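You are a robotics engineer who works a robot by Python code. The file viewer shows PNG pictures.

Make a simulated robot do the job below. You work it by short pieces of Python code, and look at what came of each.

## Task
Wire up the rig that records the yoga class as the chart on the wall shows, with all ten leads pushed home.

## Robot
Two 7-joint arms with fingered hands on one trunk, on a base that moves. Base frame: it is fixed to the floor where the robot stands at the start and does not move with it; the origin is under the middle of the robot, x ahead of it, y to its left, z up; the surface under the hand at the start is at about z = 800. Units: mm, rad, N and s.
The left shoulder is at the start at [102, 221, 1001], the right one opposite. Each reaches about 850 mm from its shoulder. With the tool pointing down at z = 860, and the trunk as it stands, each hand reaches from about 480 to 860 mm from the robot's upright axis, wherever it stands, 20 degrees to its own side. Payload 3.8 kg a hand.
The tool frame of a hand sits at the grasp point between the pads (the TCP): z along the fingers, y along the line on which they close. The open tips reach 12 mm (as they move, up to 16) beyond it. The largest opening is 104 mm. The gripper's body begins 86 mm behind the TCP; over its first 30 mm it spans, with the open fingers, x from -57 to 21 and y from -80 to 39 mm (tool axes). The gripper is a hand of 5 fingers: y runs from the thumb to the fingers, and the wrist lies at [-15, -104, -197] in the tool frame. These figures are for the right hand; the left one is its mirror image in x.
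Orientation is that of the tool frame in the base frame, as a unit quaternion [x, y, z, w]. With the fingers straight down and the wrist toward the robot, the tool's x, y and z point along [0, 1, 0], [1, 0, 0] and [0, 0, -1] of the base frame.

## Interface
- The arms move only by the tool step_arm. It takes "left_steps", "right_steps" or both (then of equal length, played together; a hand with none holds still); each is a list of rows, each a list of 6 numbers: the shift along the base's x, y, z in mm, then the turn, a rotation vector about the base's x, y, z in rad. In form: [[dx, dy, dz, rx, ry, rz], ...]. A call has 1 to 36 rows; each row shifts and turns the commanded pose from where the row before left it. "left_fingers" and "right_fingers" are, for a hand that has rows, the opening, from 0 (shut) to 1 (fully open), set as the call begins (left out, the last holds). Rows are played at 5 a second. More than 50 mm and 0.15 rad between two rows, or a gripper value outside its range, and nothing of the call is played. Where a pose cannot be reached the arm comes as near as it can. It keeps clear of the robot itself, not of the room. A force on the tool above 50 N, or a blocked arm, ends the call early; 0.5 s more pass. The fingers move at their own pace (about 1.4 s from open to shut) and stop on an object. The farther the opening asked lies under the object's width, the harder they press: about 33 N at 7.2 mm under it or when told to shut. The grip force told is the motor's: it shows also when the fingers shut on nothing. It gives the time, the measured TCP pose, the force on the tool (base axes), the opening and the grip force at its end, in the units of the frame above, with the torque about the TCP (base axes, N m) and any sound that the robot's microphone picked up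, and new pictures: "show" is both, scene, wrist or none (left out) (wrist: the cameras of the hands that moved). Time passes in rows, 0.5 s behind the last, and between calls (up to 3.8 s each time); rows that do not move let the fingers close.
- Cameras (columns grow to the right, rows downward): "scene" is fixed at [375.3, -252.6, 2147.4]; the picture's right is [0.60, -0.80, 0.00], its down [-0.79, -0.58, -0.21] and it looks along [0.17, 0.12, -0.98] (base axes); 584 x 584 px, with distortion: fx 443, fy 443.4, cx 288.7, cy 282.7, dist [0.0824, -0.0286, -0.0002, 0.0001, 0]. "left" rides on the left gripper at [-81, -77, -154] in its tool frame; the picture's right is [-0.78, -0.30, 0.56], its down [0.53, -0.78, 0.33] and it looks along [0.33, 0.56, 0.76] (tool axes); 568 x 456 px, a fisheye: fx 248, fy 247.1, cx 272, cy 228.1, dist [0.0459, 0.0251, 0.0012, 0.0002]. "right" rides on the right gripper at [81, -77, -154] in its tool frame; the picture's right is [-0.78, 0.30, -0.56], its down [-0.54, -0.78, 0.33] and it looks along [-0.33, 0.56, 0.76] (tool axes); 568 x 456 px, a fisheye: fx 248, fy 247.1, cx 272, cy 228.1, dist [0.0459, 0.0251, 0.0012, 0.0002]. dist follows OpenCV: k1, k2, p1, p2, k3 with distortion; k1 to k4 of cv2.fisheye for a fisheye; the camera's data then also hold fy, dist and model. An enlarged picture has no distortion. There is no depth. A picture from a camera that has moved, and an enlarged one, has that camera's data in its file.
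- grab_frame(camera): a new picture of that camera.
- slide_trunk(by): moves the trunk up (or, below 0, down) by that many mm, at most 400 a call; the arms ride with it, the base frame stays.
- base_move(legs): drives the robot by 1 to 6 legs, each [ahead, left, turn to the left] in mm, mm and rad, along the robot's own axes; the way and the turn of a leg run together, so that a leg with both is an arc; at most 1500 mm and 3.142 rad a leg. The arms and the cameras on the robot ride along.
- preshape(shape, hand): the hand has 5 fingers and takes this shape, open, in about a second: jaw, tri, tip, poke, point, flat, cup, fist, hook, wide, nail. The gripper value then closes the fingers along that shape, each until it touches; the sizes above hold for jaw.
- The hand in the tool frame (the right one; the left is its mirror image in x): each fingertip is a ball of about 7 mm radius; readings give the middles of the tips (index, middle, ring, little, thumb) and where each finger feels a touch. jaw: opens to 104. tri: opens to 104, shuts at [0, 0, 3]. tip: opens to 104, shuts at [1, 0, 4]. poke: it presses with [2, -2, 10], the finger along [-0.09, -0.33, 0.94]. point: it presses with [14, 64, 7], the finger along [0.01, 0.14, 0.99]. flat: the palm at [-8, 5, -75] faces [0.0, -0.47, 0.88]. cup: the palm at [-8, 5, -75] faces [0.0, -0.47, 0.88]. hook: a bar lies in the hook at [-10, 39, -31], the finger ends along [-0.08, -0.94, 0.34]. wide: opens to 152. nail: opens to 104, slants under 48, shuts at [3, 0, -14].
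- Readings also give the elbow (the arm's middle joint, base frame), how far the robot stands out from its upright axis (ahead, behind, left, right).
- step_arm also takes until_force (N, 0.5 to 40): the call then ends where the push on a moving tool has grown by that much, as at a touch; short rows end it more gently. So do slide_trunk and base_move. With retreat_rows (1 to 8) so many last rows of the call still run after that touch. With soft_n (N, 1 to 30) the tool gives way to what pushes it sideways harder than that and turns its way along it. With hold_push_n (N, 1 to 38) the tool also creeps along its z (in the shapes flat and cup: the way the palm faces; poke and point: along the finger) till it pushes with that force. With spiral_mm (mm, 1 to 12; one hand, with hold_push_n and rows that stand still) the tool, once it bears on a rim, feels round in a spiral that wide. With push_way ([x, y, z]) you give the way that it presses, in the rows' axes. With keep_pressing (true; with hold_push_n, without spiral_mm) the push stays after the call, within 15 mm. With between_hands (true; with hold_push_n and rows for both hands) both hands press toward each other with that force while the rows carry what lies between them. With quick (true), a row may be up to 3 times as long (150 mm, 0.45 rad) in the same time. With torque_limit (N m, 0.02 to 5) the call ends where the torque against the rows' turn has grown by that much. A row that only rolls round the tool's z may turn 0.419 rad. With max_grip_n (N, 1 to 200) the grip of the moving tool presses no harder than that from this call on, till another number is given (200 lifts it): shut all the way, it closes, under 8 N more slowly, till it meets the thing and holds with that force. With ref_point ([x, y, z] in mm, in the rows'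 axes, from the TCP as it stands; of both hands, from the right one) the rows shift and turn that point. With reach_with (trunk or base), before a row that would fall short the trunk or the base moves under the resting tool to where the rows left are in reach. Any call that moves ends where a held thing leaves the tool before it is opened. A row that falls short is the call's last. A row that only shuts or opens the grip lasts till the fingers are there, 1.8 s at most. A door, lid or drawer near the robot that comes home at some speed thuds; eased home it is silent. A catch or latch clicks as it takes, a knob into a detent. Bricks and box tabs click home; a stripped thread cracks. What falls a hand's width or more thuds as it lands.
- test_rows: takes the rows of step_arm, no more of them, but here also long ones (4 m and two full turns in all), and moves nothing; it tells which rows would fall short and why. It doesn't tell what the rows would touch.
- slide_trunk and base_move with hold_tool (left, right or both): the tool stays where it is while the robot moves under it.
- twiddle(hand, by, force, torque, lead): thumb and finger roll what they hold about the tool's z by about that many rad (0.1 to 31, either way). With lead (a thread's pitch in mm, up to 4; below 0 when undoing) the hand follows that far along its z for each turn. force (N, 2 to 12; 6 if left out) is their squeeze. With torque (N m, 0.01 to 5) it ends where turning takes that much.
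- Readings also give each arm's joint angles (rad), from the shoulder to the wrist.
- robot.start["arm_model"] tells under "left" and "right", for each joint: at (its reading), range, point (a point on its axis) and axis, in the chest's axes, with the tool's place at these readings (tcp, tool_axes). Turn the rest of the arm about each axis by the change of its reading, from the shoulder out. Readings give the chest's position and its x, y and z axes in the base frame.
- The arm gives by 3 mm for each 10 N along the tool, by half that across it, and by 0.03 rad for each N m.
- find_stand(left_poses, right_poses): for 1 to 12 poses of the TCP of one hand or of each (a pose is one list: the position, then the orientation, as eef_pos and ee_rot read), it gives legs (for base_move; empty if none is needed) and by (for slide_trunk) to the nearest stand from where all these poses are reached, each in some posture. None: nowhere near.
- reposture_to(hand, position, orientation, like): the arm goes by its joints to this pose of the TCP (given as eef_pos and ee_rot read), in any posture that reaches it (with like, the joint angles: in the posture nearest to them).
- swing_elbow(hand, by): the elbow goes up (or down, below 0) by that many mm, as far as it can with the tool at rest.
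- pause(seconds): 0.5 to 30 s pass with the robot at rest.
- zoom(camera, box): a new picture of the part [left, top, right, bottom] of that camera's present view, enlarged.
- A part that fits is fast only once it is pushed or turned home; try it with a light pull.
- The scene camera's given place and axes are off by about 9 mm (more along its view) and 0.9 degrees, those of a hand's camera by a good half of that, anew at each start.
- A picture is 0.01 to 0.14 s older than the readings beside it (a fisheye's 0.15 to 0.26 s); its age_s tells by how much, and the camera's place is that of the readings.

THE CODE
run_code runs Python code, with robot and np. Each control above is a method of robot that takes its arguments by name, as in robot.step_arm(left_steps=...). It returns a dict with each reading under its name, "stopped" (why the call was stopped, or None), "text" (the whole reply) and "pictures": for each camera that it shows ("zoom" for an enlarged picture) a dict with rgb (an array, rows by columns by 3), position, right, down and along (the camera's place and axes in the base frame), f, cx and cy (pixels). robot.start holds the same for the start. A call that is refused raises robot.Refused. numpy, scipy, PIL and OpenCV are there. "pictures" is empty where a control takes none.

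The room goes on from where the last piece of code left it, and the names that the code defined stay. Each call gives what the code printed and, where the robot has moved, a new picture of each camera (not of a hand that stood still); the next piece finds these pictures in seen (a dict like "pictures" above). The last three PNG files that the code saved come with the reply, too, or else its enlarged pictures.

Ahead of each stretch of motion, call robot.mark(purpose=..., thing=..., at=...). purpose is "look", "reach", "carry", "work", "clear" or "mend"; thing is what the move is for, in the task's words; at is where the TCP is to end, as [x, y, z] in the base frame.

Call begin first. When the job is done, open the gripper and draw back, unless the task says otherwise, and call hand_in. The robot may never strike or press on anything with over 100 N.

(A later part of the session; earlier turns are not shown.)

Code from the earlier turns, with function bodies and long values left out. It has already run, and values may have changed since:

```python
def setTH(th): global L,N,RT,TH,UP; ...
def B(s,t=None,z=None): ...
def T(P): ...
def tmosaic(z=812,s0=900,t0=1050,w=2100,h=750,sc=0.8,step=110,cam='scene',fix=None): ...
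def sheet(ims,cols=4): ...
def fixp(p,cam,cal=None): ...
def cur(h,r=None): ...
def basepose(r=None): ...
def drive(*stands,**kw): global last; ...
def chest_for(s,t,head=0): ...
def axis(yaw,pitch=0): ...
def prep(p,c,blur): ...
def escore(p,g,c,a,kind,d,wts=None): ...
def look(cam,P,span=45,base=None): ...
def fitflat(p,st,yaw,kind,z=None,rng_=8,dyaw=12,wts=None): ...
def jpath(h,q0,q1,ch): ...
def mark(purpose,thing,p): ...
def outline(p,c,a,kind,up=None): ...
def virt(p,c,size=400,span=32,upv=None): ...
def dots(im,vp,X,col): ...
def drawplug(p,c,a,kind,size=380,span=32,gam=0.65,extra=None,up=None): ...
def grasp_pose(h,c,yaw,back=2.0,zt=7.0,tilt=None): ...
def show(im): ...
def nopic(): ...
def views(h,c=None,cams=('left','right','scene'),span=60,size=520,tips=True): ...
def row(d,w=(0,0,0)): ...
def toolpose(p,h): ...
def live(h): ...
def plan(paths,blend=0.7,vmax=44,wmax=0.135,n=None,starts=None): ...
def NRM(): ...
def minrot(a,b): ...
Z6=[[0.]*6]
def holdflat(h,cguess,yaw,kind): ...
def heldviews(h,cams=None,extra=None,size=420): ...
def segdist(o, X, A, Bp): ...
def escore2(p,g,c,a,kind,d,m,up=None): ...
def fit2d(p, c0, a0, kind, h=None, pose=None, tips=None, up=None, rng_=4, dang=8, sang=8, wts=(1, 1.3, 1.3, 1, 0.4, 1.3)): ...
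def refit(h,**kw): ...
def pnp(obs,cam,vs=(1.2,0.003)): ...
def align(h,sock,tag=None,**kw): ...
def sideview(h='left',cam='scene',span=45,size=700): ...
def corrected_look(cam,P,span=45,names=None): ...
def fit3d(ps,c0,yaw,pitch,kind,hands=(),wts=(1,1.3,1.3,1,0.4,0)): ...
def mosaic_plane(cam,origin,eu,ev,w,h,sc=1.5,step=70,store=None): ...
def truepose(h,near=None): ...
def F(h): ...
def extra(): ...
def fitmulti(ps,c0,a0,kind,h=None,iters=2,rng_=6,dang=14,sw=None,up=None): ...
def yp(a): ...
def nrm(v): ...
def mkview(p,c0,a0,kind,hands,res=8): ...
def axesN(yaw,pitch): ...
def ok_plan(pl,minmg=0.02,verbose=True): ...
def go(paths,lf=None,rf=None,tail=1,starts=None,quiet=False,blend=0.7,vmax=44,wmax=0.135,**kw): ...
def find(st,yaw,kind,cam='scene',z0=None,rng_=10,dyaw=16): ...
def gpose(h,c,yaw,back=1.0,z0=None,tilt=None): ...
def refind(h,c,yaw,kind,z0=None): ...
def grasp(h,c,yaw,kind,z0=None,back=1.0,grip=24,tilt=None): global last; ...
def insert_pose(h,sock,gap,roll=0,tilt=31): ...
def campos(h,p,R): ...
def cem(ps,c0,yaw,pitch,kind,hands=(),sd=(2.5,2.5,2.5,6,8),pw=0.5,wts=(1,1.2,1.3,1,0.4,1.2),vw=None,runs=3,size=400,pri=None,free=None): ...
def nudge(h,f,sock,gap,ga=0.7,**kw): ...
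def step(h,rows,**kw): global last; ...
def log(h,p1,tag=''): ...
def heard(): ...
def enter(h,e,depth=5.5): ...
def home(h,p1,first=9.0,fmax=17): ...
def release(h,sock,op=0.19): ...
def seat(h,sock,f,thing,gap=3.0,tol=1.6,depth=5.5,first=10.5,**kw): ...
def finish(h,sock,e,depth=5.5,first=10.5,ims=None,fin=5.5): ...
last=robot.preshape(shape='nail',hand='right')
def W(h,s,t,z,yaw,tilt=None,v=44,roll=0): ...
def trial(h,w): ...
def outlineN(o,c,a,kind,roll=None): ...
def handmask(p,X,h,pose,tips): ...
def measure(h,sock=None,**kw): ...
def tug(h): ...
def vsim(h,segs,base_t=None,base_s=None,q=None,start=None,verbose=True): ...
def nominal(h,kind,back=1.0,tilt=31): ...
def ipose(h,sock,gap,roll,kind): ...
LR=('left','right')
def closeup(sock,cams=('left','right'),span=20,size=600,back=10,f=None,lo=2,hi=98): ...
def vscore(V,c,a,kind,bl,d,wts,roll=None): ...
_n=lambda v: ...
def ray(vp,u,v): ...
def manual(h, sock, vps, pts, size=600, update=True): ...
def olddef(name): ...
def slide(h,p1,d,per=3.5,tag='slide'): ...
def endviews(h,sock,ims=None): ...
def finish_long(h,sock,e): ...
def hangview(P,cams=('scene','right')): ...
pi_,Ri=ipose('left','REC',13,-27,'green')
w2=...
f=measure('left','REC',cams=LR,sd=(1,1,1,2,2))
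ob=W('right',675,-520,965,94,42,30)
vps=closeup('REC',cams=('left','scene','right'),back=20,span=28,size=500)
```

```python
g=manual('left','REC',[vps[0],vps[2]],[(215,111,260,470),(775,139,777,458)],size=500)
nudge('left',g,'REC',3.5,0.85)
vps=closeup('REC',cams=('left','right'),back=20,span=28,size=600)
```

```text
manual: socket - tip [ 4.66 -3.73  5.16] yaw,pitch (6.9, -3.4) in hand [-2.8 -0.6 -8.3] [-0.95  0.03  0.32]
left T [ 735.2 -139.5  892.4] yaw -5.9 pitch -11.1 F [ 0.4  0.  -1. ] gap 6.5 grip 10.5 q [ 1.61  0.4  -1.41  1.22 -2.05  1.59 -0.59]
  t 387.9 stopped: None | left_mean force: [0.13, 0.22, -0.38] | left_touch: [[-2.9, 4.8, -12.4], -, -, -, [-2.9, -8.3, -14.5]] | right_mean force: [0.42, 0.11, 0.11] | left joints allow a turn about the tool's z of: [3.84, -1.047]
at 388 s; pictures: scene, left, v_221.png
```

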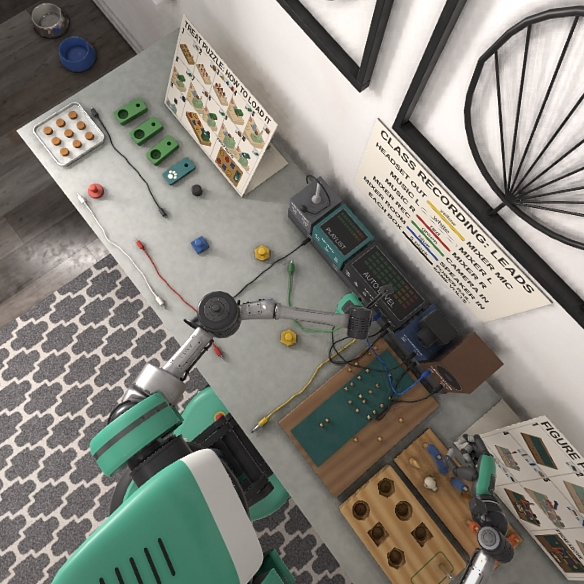

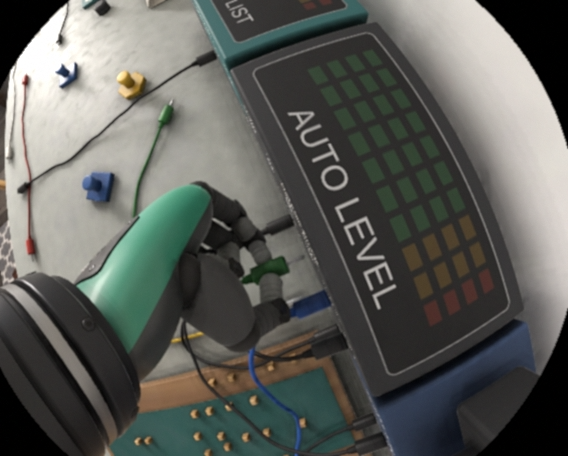

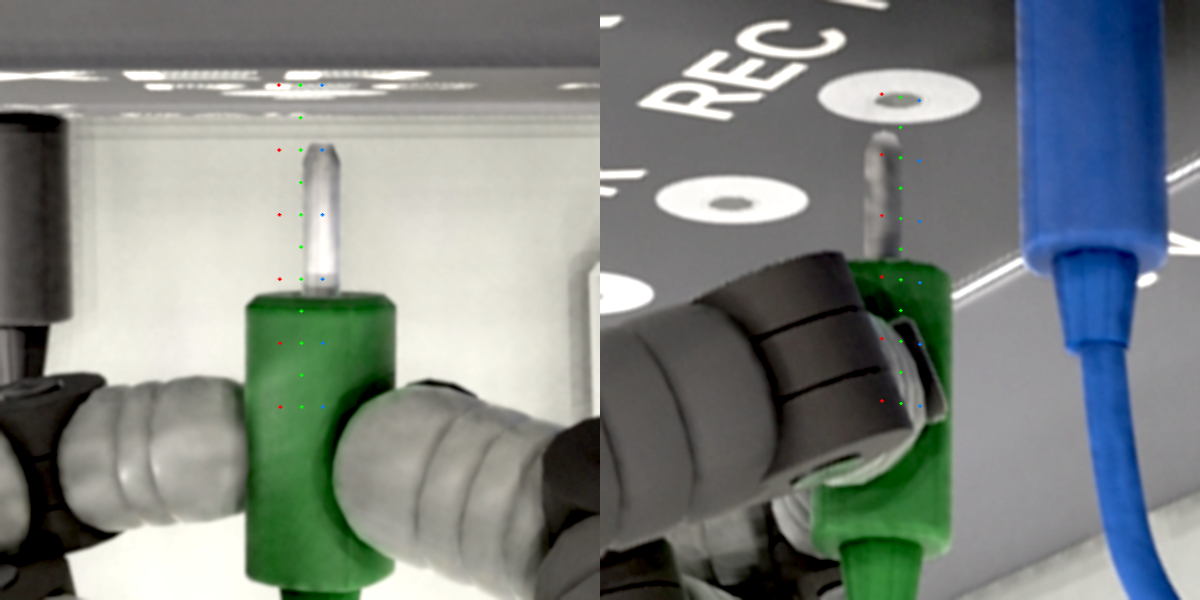

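```python
g=manual('left','REC',vps,[(321,143,321,580),(884,131,880,540)],size=600)
e=g['e']; step('left',[row(B(e[0]-2.2,e[1],e[2])/2)]*2+Z6*2)
vps=closeup('REC',cams=('left','right'),back=10,span=18,size=600)
```

```text
manual: socket - tip [ 5.41  1.84 -2.67] yaw,pitch (0.0, -0.6) in hand [ -3.   -1.6 -10.7] [-0.95  0.01  0.32]
at 389 s; pictures: scene, left, v_225.png
```

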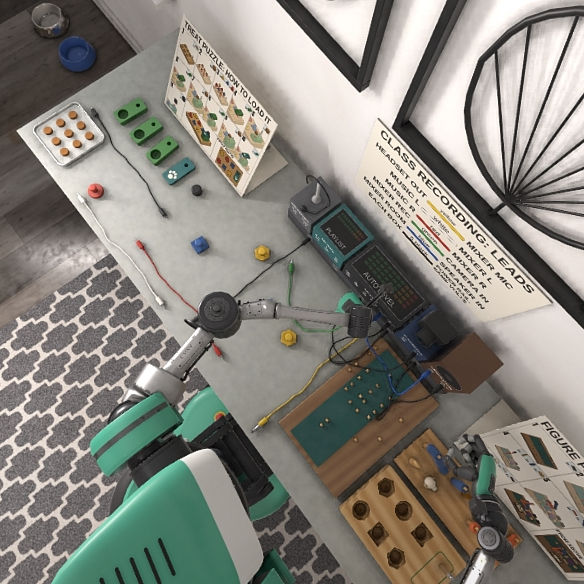

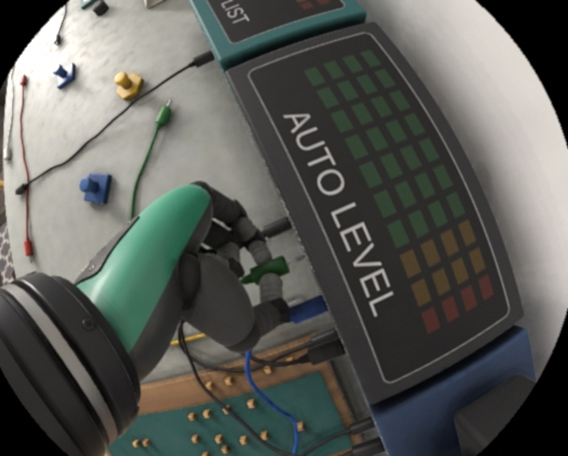

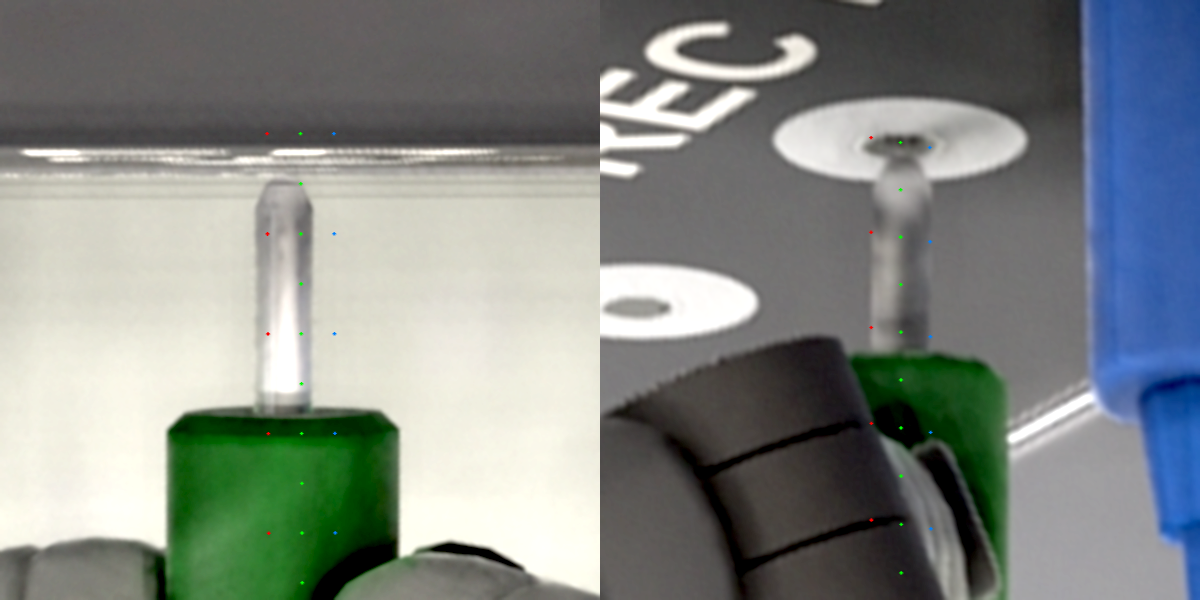

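```python
step('left',[row(B(0.2,-0.9,0.4))])
p1=enter('left',np.array([1.2,0,0]),5.5); ok=False
if -F('left')[0]<5.0 and np.linalg.norm(F('left')[1:])<4.5:
    slide('left',p1,6.0)
    if -F('left')[0]<11:
        ok=home('left',p1,8.0)
        if ok: ok=tug('left')>1
endviews('left','REC'); print(ok)
```

```text
enter 6.7 [ 6.6  0.5 -1. ] F [-2.9  0.2  0. ] gap 6.5 grip 24.5 [ -4.2   8.6 -14.4  -3.1 -12.3 -15.7] []
slide 6.0 [10.9  0.1 -0.8] F [-7.   0.7 -0.4] gap 6.1 grip 23.8 [ -3.    9.  -14.   -1.7 -12.4 -16.1] []
push [17.9 -1.7 -0.5] F [-13.5   0.4   0.4] gap 6.1 grip 24.0 [ -3.    9.  -14.   -1.1 -12.  -15.7] ['heard: snap']
tug [-4.7  0.2  0.2] F [ 7.9 -1.4 -0.4] gap 6.3 grip 24.2 [ -4.4   8.9 -13.6  -6.  -12.6 -15. ] []
True
at 395 s; pictures: scene, left, v_226.png
```

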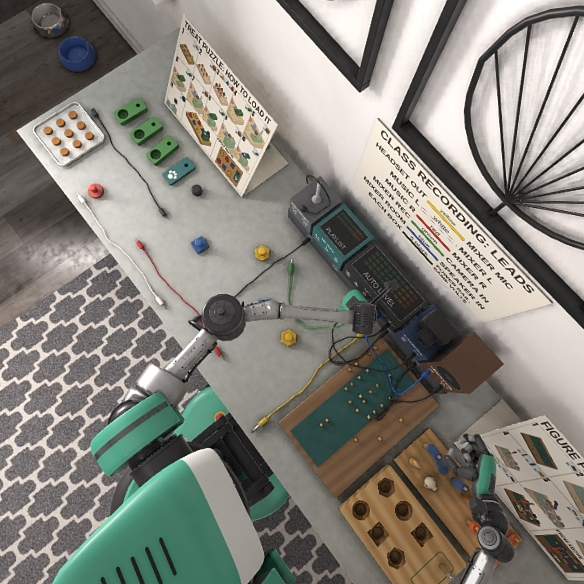

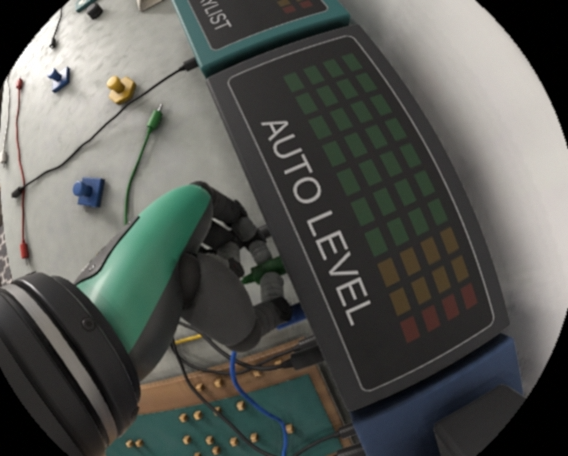

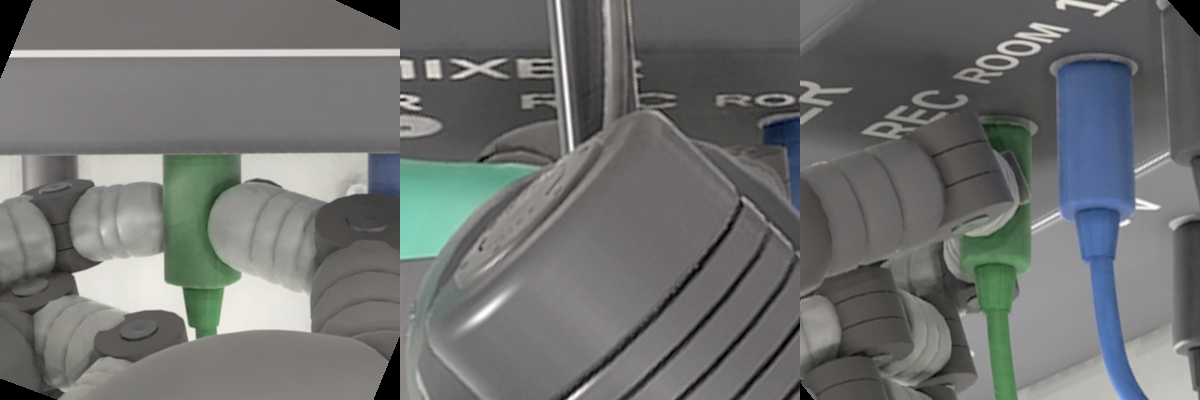

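```python
def tug(h):
    n=NRM(); p2=cur(h)[0]; d=(max(0,-F(h)[0])+4.2)/1.8; step(h,[row(-n*d/2)]*2+Z6*2); log(h,p2,'tug')
    if F(h)[0]<1.5: step(h,[row(-n*1.6)]+Z6*2); log(h,p2,'tug')
    return F(h)[0]
side=W('left',570,130,990,-80,42)
mark('clear','green lead at MIXER REC',side[0])
ret=release('left','REC',0.17)
go({'left':ret+[W('left',645,-60,990,-35,36,roll=-10),side],'right':[W('right',610,-440,985,86,42,8)]},tail=0)
cg,yg,im=find((665,105),35,'green',rng_=22,dyaw=25)
m=tmosaic(806,800,300,700,400,2.0,fix=lambda p:fixp(p,'scene')); show(m)
```

```text
released [ 0.4 -0.2 -0.3] 17.9 []
left sim err 0.0 margin,row,joint (0.22, 17, 7) q [ 1.47  1.76 -1.32  1.91 -1.04  0.7  -2.78] elbow [ 114.  279. 1134.]
right sim err 0.0 margin,row,joint (0.03, 0, 7) q [ 1.19  1.35 -0.97  2.   -1.59  0.74 -2.24] elbow [ 210. -736. 1086.]
left T [570.1 128.9 991.1] yaw -80.2 pitch 10.7 F [ 0.2 -0.4  0.3] gap 17.5 grip 0.2 q [ 1.61  1.75 -1.44  1.91 -1.08  0.72 -2.76]
right T [ 612.4 -440.1  984.8] yaw 86.0 pitch 11.2 F [0.4 1.  0.3] gap 17.9 grip 0.0 q [ 1.85  1.38 -1.69  1.99 -1.48  0.61 -2.26]
  t 399.5 stopped: None | left joints allow a turn about the tool's z of: [0.0, -2.967] | right joints allow a turn about the tool's z of: [5.934, -0.349]
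scene green [668.5 109.6 806.2] 47.3 score 24.6
at 400 s; pictures: scene, right, left, v_227.png
```

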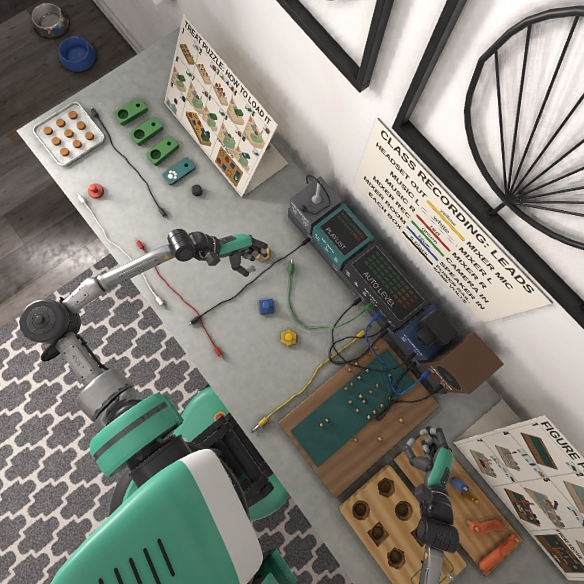

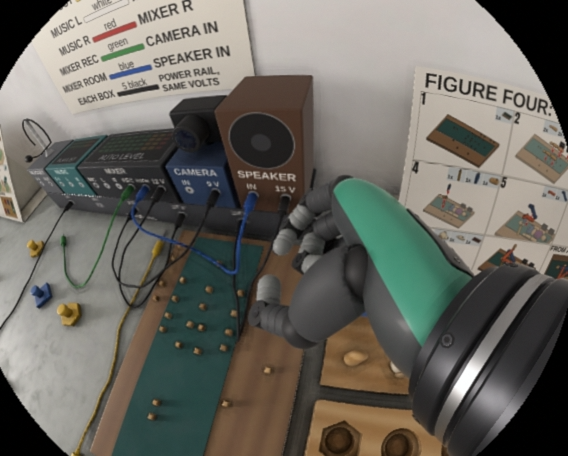

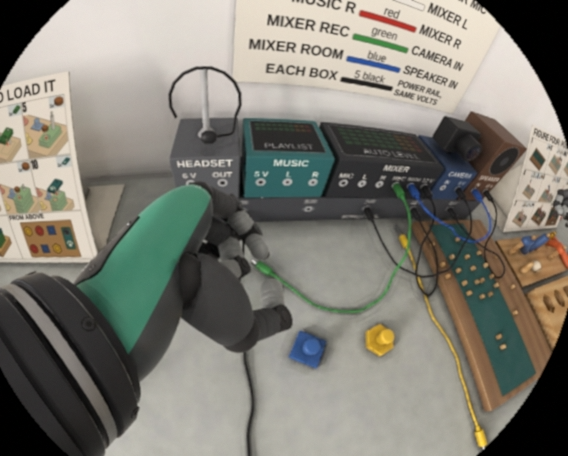

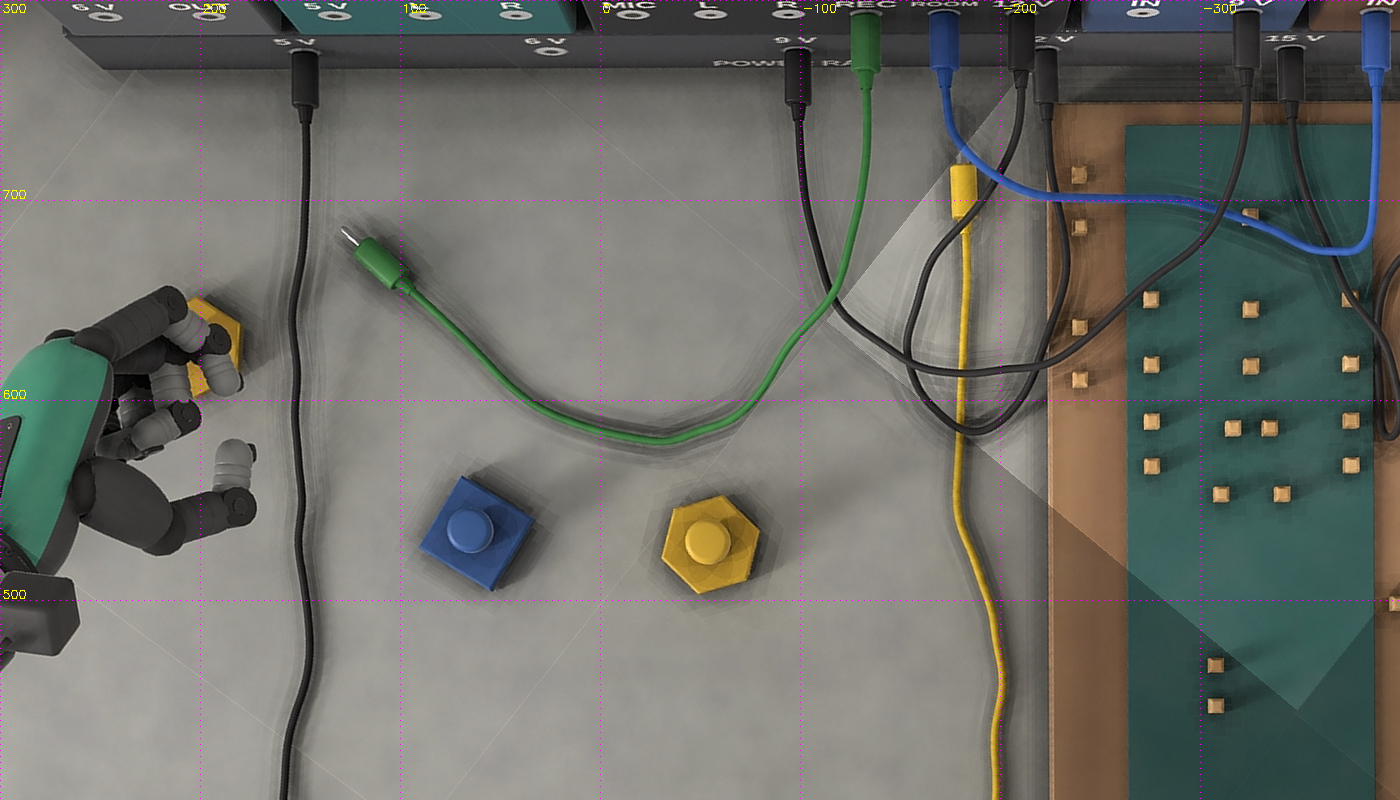

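```python
pgg,Rgg=gpose('right',cg,yg)
mark('reach','green lead, free plug',pgg)
drive((72,-42))
go({'right':[W('right',615,-60,965,70,38),W('right',645,75,900,52,32),(pgg+UP*18,Rgg,25)]},rf=0.22)
c,y,im=refind('right',cg,yg,'green'); show(im)
```

```text
base [ 71.  -44.8] 0.72
left T [559.3 330.3 990.8] yaw -78.7 pitch 11.0 F [-0.6  0.4 -0.7] gap 17.5 grip 0.1 q [ 1.61  1.75 -1.44  1.91 -1.08  0.72 -2.76]
right T [ 613.7 -238.   987.4] yaw 87.4 pitch 11.0 F [0.1 0.  0.6] gap 17.9 grip 0.1 q [ 1.85  1.38 -1.69  1.99 -1.48  0.61 -2.26]
  t 401.6 stopped: None | 
right sim err 0.0 margin,row,joint (0.27, 15, 2) q [ 1.63 -0.13 -1.9   1.18 -2.41  1.28 -0.6 ] elbow [ 415. -196. 1078.]
right T [672.9 111.  817.4] yaw 47.7 pitch -0.0 F [0.1 0.5 0.2] gap 22.1 grip 0.1 q [ 1.48 -0.1  -1.69  1.17 -2.62  1.36 -0.73]
  t 405.0 stopped: None | right joints allow a turn about the tool's z of: [0.873, -0.873]
right sees [668.9 108.  806.2] (48.5, -0.3) moved [ 0.4 -1.6  0. ] [29.6, 29.6] roll 11
at 405 s; pictures: scene, right, left, v_228.png
```

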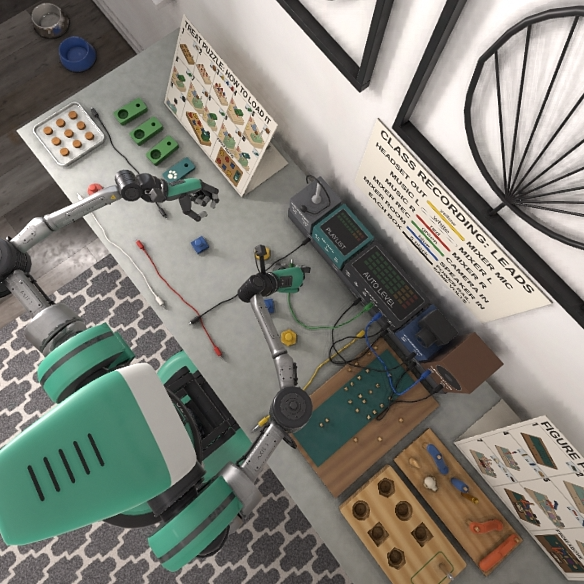

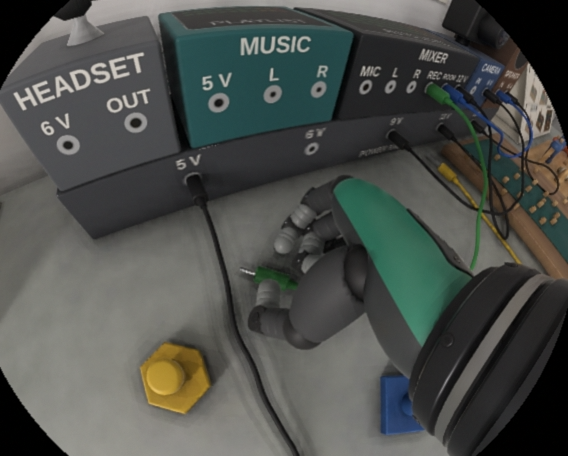

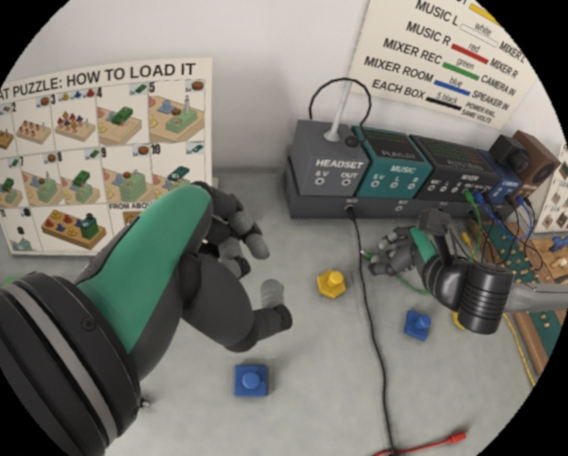

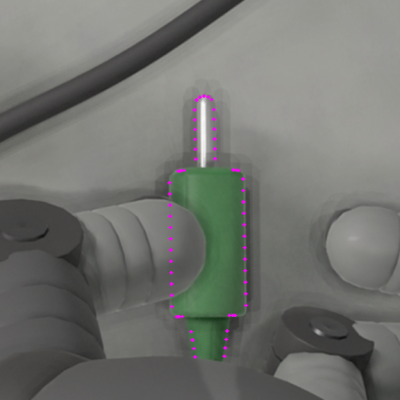

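```python
grasp('right',c,y,'green')
pi_,Ri=insert_pose('right','CIN',14,roll=-4)
p0,R0=live('right')
w=[(p0+UP*16,R0,9),W('right',668,95,885,44,31,30),W('right',660,-60,1005,26,34),W('right',645,-215,990,6,33,roll=-3),(pi_-N*28+UP*25,Ri,30),(pi_+UP*3,Ri,12)]
wl=[W('left',565,322,990,-80,42,1.2),W('left',665,110,960,-90,42)]
mark('carry','green lead to CAMERA IN',pi_)
pl=plan({'right':w,'left':wl}); print([round(T(a-b)[1]) for a,b in zip(pl['left']['P'],pl['right']['P'])])
go({'right':w,'left':wl},tail=2)
f=measure('right','CIN',sd=(1.3,1.3,1.6,3,6))
show(sheet(f['ims'],3))
```

```text
touch [ 1.   0.9 -1.1] [0.4 0.1 1.5] [[-2.8, 21.8, -8.5], None, None, None, [-2.1, -21.6, -6.7]] []
shut [ 1.3  1.  -1.3] [-0. -0.  3.] gap 8.8 grip 24.0 [  3.5   9.8 -13.7   3.1 -14.5 -15.3] [[1.2, 8.7, -11.3], None, None, None, [2.5, -9.1, -14.2]] []
[219, 219, 219, 219, 222, 228, 243, 272, 306, 340, 374, 413, 454, 487, 501, 492, 477, 460, 437, 410, 387, 377, 375]
right sim err 0.0 margin,row,joint (0.27, 14, 6) q [ 1.92  0.47 -2.03  1.43 -2.14  1.59 -0.39] elbow [ 404. -374. 1153.]
left sim err 0.0 margin,row,joint (0.21, 12, 7) q [ 1.3   1.07 -1.1   1.77 -1.64  0.76 -2.31] elbow [ 279.  420. 1061.]
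right T [ 730.  -263.6  890.1] yaw 0.3 pitch -1.8 F [0.3 0.6 0.5] gap 6.0 grip 10.5 q [ 1.86  0.5  -1.95  1.44 -2.21  1.63 -0.41]
left T [666.7 109.6 960. ] yaw -90.2 pitch 10.8 F [-0.7 -0.3  0.5] gap 17.5 grip 0.0 q [ 1.61  1.11 -1.48  1.76 -1.52  0.63 -2.31]
  t 413.0 stopped: None | left_mean force: [0.04, 0.01, 0.14] | right_mean force: [0.16, 0.05, -0.52] | right_touch: [[3.9, 4.9, -12.8], -, -, -, [3.3, -8.6, -13.9]] | left joints allow a turn about the tool's z of: [0.349, -2.443] | right joints allow a turn about the tool's z of: [4.014, -1.396]
right rings [1, None, 7] scores [70.1, 70.1, 70.0] change [ 1.  -1.5 -2.2] yaw,pitch (0.8, 4.9) was (0.3, 0.1) in hand [ 2.7 -0.2 -8.8] [ 0.91 -0.    0.41]
   socket - tip (s,t,z) [13.69 -0.6  -2.47]
at 413 s; pictures: scene, right, left, v_232.png
```

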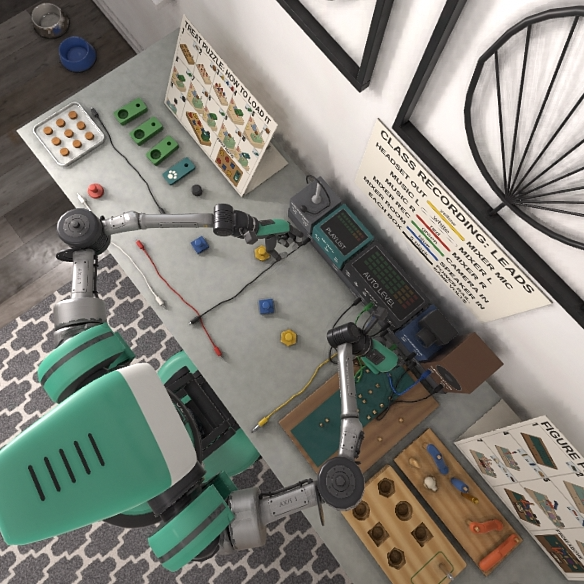

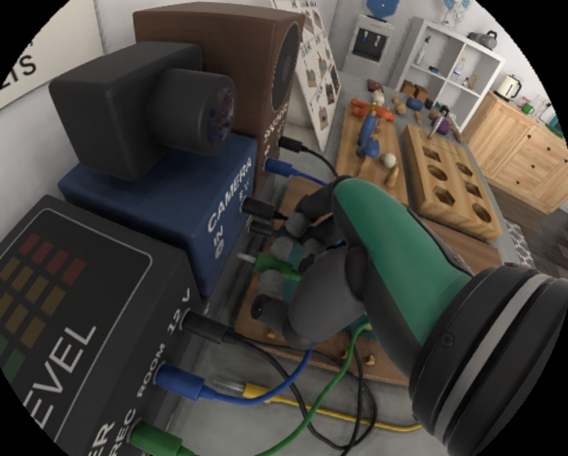

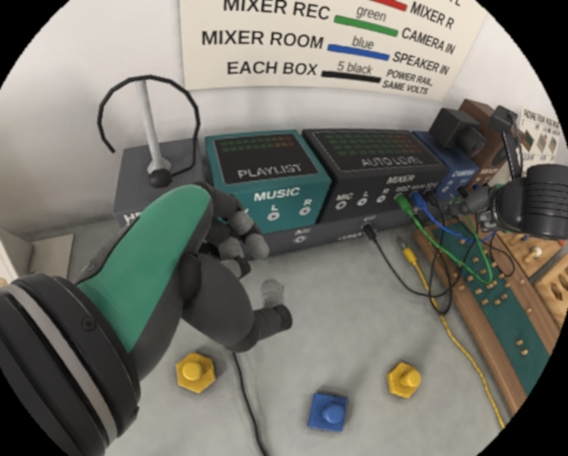

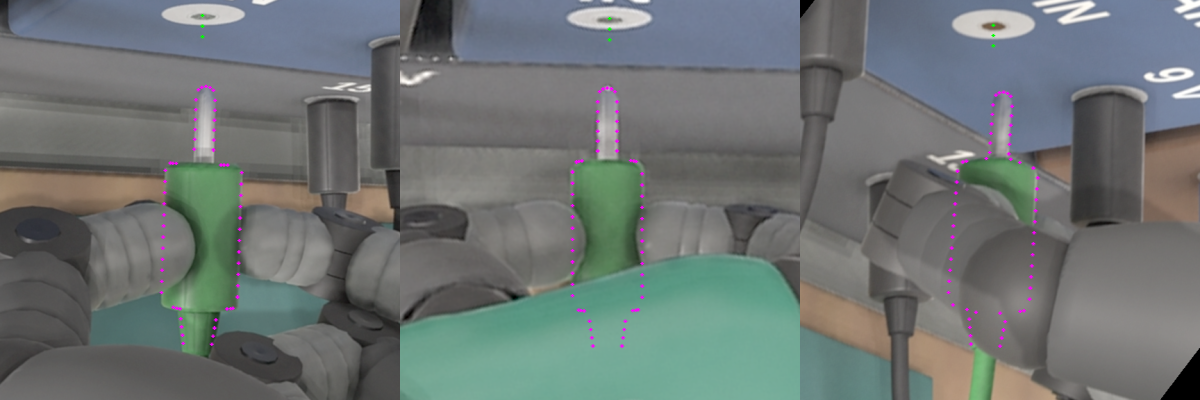

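```python
mark('work','green lead into CAMERA IN',f['tp']+N*(f['e'][0]+14))
nudge('right',f,'CIN',3.0,0.8)
f=measure('right','CIN',sd=(1,1,1,2,2))
vps=closeup('CIN',cams=('right','scene','left'),back=10,span=18,size=480)
print(F('right'),last['right_touch'])
```

```text
right T [ 740.5 -264.   888.9] yaw 0.0 pitch -5.8 F [-1.3 -0.  -0.4] gap 6.0 grip 11.2 q [ 1.85  0.45 -1.93  1.32 -2.15  1.62 -0.51]
  t 414.3 stopped: None | left_mean force: [-0.28, 0.2, -0.28] | right_mean force: [0.25, -0.37, -0.64] | right_touch: [[3.8, 4.7, -13.0], -, -, -, [3.3, -7.6, -13.8]] | right joints allow a turn about the tool's z of: [4.014, -2.269]
right rings [1, None, 7] scores [63.0, 67.8, 62.6] change [0.2 0.2 1.3] yaw,pitch (1.7, 1.9) was (0.6, 0.9) in hand [ 3.2 -0.5 -9.9] [ 0.92 -0.02  0.39]
   socket - tip (s,t,z) [2.48 0.38 1.12]
[ 0.34 -0.29 -0.64] [[3.8, 4.7, -13.0], None, None, None, [3.3, -7.6, -13.8]]
at 414 s; pictures: scene, right, v_238.png
```

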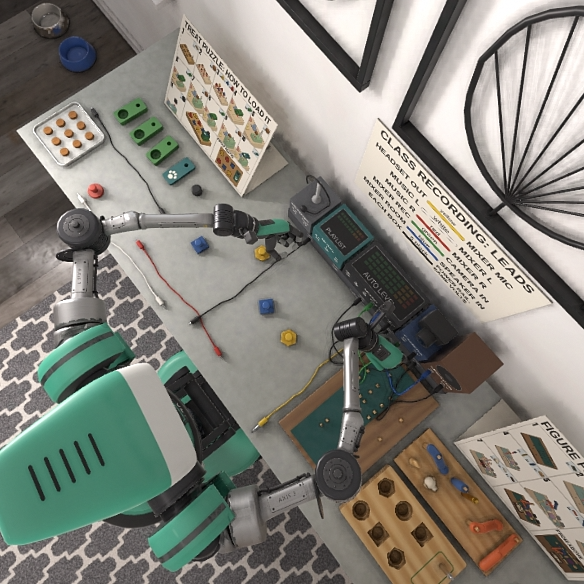

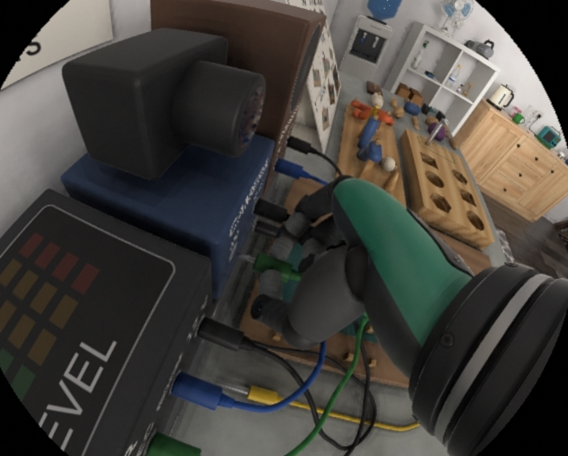

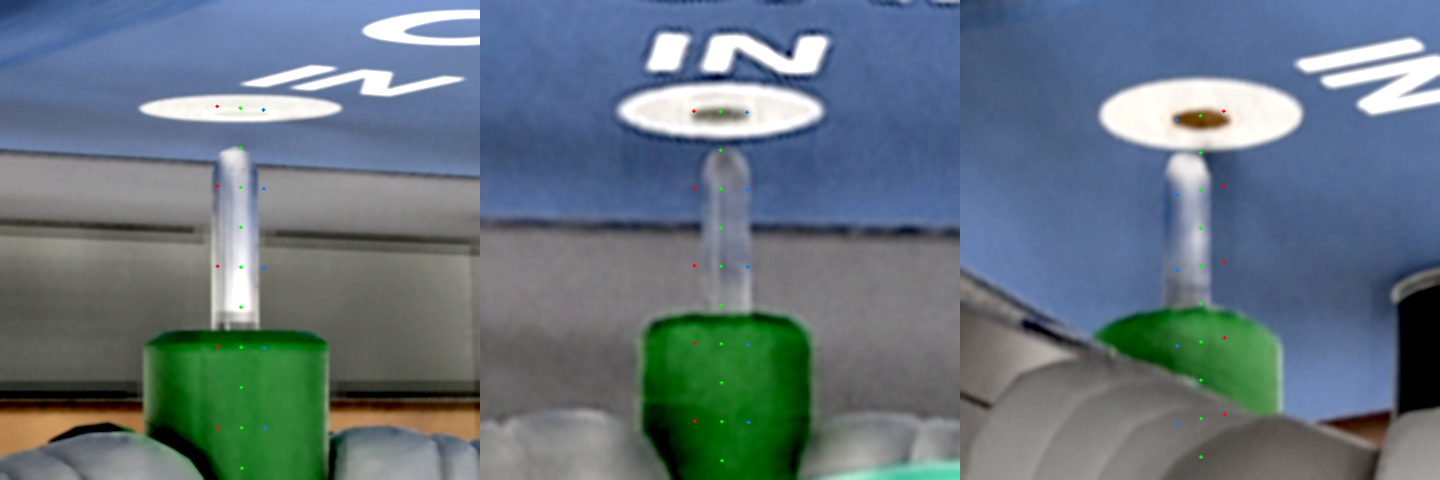

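```python
def finish_thin(h,sock,e):
    p1=enter(h,e,5.5); ok=False
    if -F(h)[0]<5.0 and np.linalg.norm(F(h)[1:])<4.5:
        slide(h,p1,6.0)
        if -F(h)[0]<11 and np.linalg.norm(F(h)[1:])<4.5:
            ok=home(h,p1,7.5)
            if ok: ok=tug(h)>1
    endviews(h,sock); print('SEATED' if ok else 'NOT SEATED',last[h+'_touch']); return ok,p1
ok,p1=finish_thin('right','CIN',np.array([2.8,0.8,0.6]))
```

```text
enter 8.3 [7.8 1.3 1.9] F [-2.9 -1.2 -0.5] gap 5.9 grip 24.0 [  4.    8.9 -12.9   2.7 -13.1 -15.3] []
slide 6.0 [12.3  1.   2. ] F [-6.5 -0.9 -1.2] gap 5.9 grip 23.9 [  3.7   8.4 -12.7   2.9 -11.4 -15.8] []
push [18.1  0.8  1.3] F [-11.1  -0.2  -1.3] gap 6.0 grip 24.0 [  3.7   8.4 -12.7   2.6 -11.6 -15.6] ['heard: snap']
tug [-2.4  0.5 -1. ] F [ 4.5  0.3 -0.8] gap 5.2 grip 23.9 [  3.7   8.4 -12.7   3.3 -13.3 -15. ] []
SEATED [[3.3, 4.8, -10.8], None, None, None, [4.6, -7.9, -13.5]]
at 420 s; pictures: scene, right, v_239.png
```

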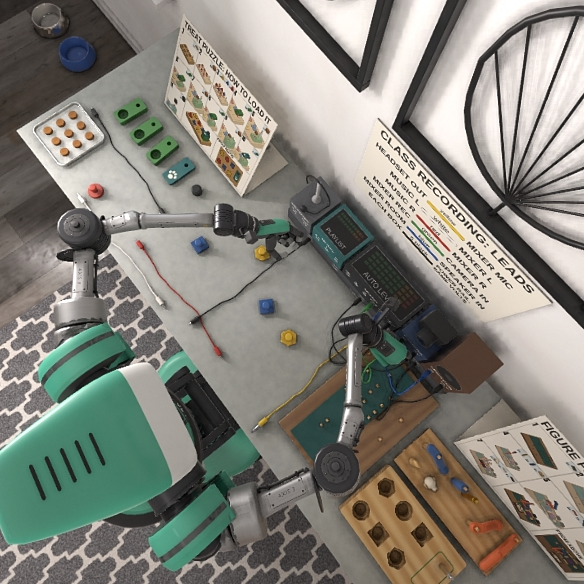

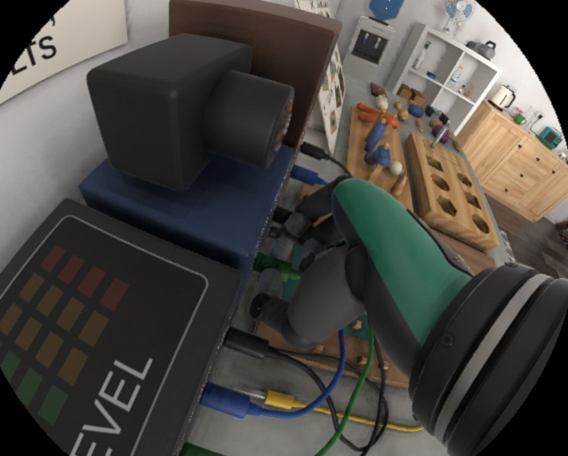

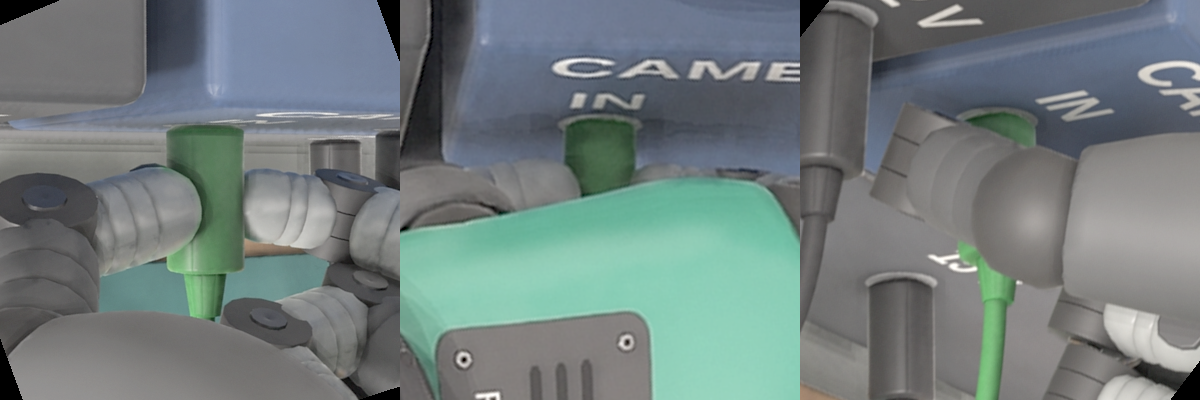

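```python
obs=W('right',615,-365,980,84,42)
mark('clear','green lead at CAMERA IN',obs[0])
ret=release('right','CIN',0.155)
ret=[(ret[0][0]+UP*4,)+ret[0][1:],ret[1]]
go({'right':ret+[W('right',650,-290,985,30,36),obs]},tail=0)
ims=[];VP=[]
P=B(820,195,1020)
for cam in('left','scene'):
    p=look(cam,P,span=120); im,vp=virt(p,P,600,120,upv=UP if cam=='left' else N); ims.append(im); VP.append(vp)
show(sheet(ims,2))
cd,yd,im=find((462,505),-92,'black',rng_=10,dyaw=14)
```

```text
released [ 0.4 -0.   0.1] 16.8 []
right sim err 0.0 margin,row,joint (0.29, 18, 7) q [ 1.36  1.55 -1.19  1.81 -1.15  0.71 -2.71] elbow [ 172. -557. 1114.]
right T [ 614.5 -364.2  980. ] yaw 83.9 pitch 10.9 F [-0.6 -0.6 -0.2] gap 16.3 grip 0.0 q [ 2.05  1.55 -1.9   1.81 -1.13  0.68 -2.72]
  t 424.8 stopped: None | right joints allow a turn about the tool's z of: [2.618, 0.0]
scene black [460.3 515.3 806.2] -78.0 score 22.0
at 425 s; pictures: scene, right, v_240.png
```

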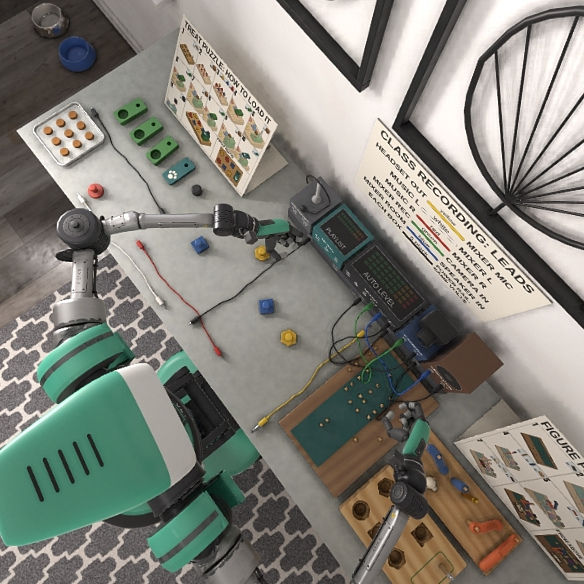

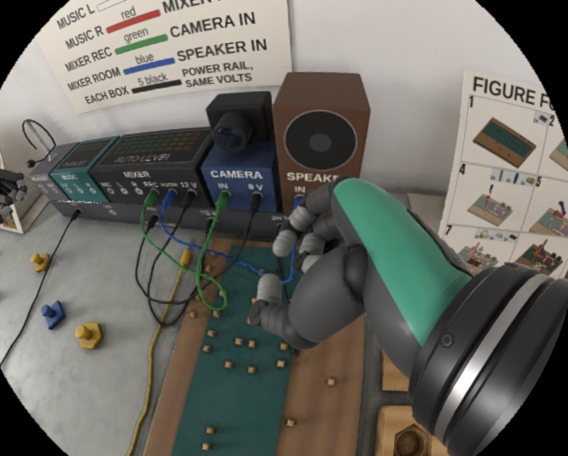

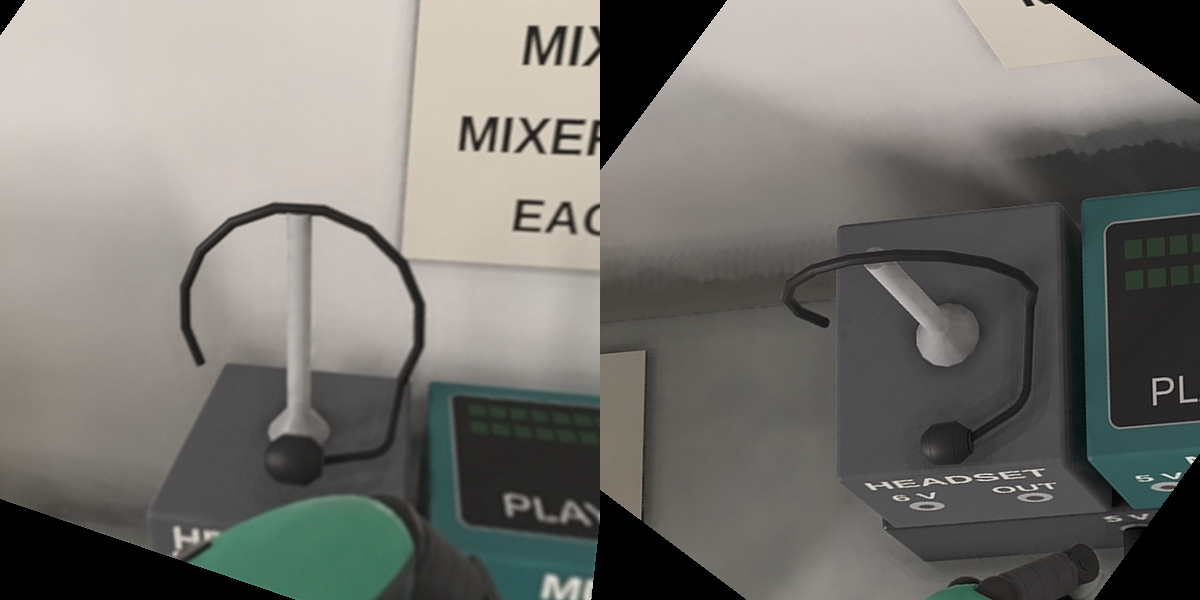

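```python
mark('reach','black lead for 6 V, right plug',B(462,505,797))
go({'left':[W('left',520,150,925,-90,37)]},lf=0.22,tail=0)
drive((72,275))
cd,yd,im=find((462,505),-92,'black',cam='left',rng_=10,dyaw=14); show(im)
pgd,Rgd=gpose('left',cd,yd)
trial('left',[(pgd+UP*60,Rgd,40),(pgd+UP*18,Rgd,20)])
```

```text
left sim err 0.0 margin,row,joint (0.22, 7, 4) q [ 1.21  1.59 -1.21  2.3  -1.72  0.56 -2.19] elbow [ 149.  468. 1117.]
left T [519.6 149.  923.9] yaw -90.3 pitch 6.3 F [ 0.7 -0.1  0.5] gap 22.9 grip 0.0 q [ 1.49  1.59 -1.5   2.29 -1.72  0.55 -2.2 ]
  t 426.4 stopped: None | left joints allow a turn about the tool's z of: [0.175, -5.76]
base [ 69.7 272.7] 0.2
left T [521.5 466.4 924. ] yaw -91.0 pitch 6.4 F [-0.5  0.2  0. ] gap 22.9 grip 0.1 q [ 1.49  1.59 -1.5   2.29 -1.72  0.55 -2.2 ]
right T [613.3 -48.6 980.4] yaw 83.4 pitch 10.9 F [-0.8  0.6 -0.3] gap 16.3 grip 0.2 q [ 2.05  1.54 -1.9   1.81 -1.13  0.68 -2.71]
  t 429.1 stopped: None | 
left black [461.1 503.9 806.2] -93.7 score 36.6
left sim err 0.0 margin,row,joint (0.14, 4, 4) q [ 0.85  1.7  -1.25  2.32 -2.07  0.27 -2.17] elbow [ 131.  789. 1133.]
    8 every row is in reach | left fingertips at the last pose, as now bent (base frame): [[593.0, 362.0, 831.0], [580.0, 396.0, 854.0], [
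at 429 s; pictures: scene, right, left, v_241.png
```

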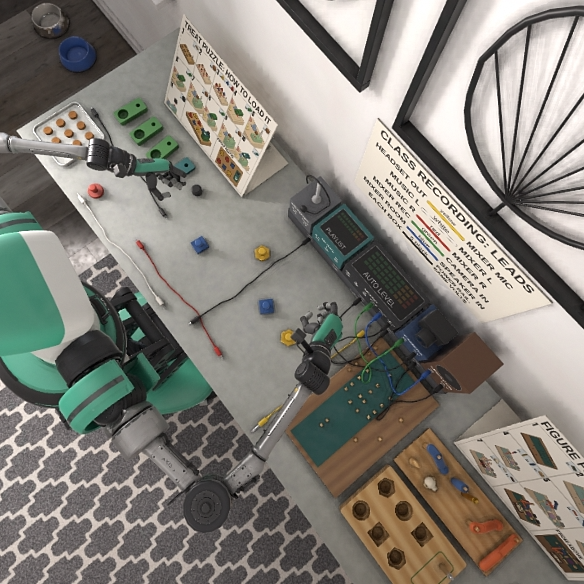

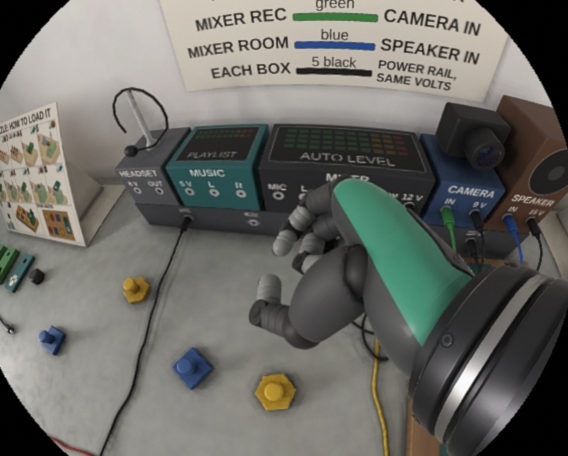

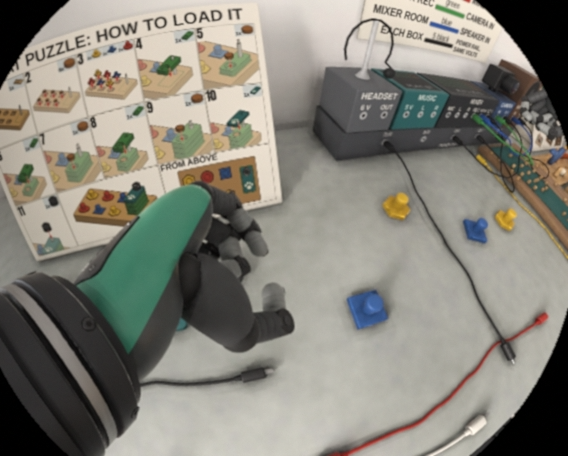

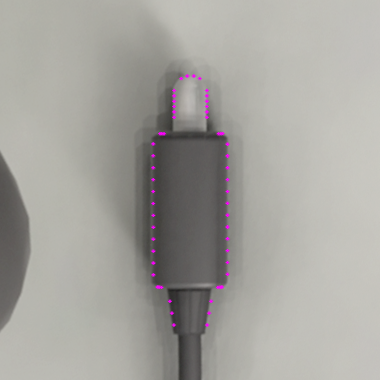

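```python
go({'left':[(pgd+UP*55,Rgd,40),(pgd+UP*18,Rgd,20)]})
c,y,im=refind('left',cd,yd,'black'); show(im)
pi_,Ri=ipose('left','H6',13,0,'black')
w1=[W('left',464,520,890,-90,45,30),W('left',472,590,1095,-78,78),W('left',485,650,1295,-72,92),W('left',640,290,1303,-60,92,40)]
w2=[W('left',735,-45,1300,-50,92,36),W('left',735,-45,1250,-50,92,20),W('left',730,-45,1222,-50,92,8),W('left',660,-25,1165,-45,78,26),W('left',610,90,1050,-25,52,36),(pi_-N*35+UP*25,Ri,36),(pi_,Ri,14)]
(s0,t0),_=basepose(); off=B(0,t0-110,0)
trial('left',w1+[(w[0]+off,)+w[1:] for w in w2])
q,st=vsim('left',[('peel',w1)])
q,st=vsim('left',[('lay',w2)],110,72,q,(st[0]-off,st[1]))
```

```text
left sim err 0.0 margin,row,joint (0.14, 4, 4) q [ 0.84  1.7  -1.25  2.32 -2.07  0.27 -2.17] elbow [ 131.  789. 1133.]
left T [461.  500.4 818.5] yaw -93.5 pitch -0.1 F [-1.  -0.5 -0.6] gap 22.9 grip 0.0 q [ 1.29  1.7  -1.67  2.33 -2.    0.33 -2.26]
  t 431.0 stopped: None | left joints allow a turn about the tool's z of: [0.0, -5.76]
left sees [461.7 501.3 806.2] (-93.4, 0.1) moved [ 0.6 -2.7  0. ] [24.8, 24.9] roll 23
left sim err 5.6 margin,row,joint (0.0, 4, 7) q [ 1.89  0.17 -2.01  1.21 -2.    1.6  -0.32] elbow [ 422.  518. 1149.]
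    54 every row is in reach | left fingertips at the last pose, as now bent (base frame): [[808.0, 201.0, 901.0], [776.0, 185.0, 924.0], [
peel     25 left sim err 5.6 margin,row,joint (0.0, 4, 7) q [ 1.61  0.74 -0.92  2.07 -2.62  1.03 -0.6 ] elbow [ 363.  674. 1106.]
          sh-wrist 300..382
lay      32 left sim err 1.2 margin,row,joint (0.0, 10, 5) q [ 1.89  0.17 -2.01  1.22 -2.    1.61 -0.32] elbow [ 424.  357. 1150.]
          sh-wrist 366..542
at 431 s; pictures: scene, right, left, v_242.png
```

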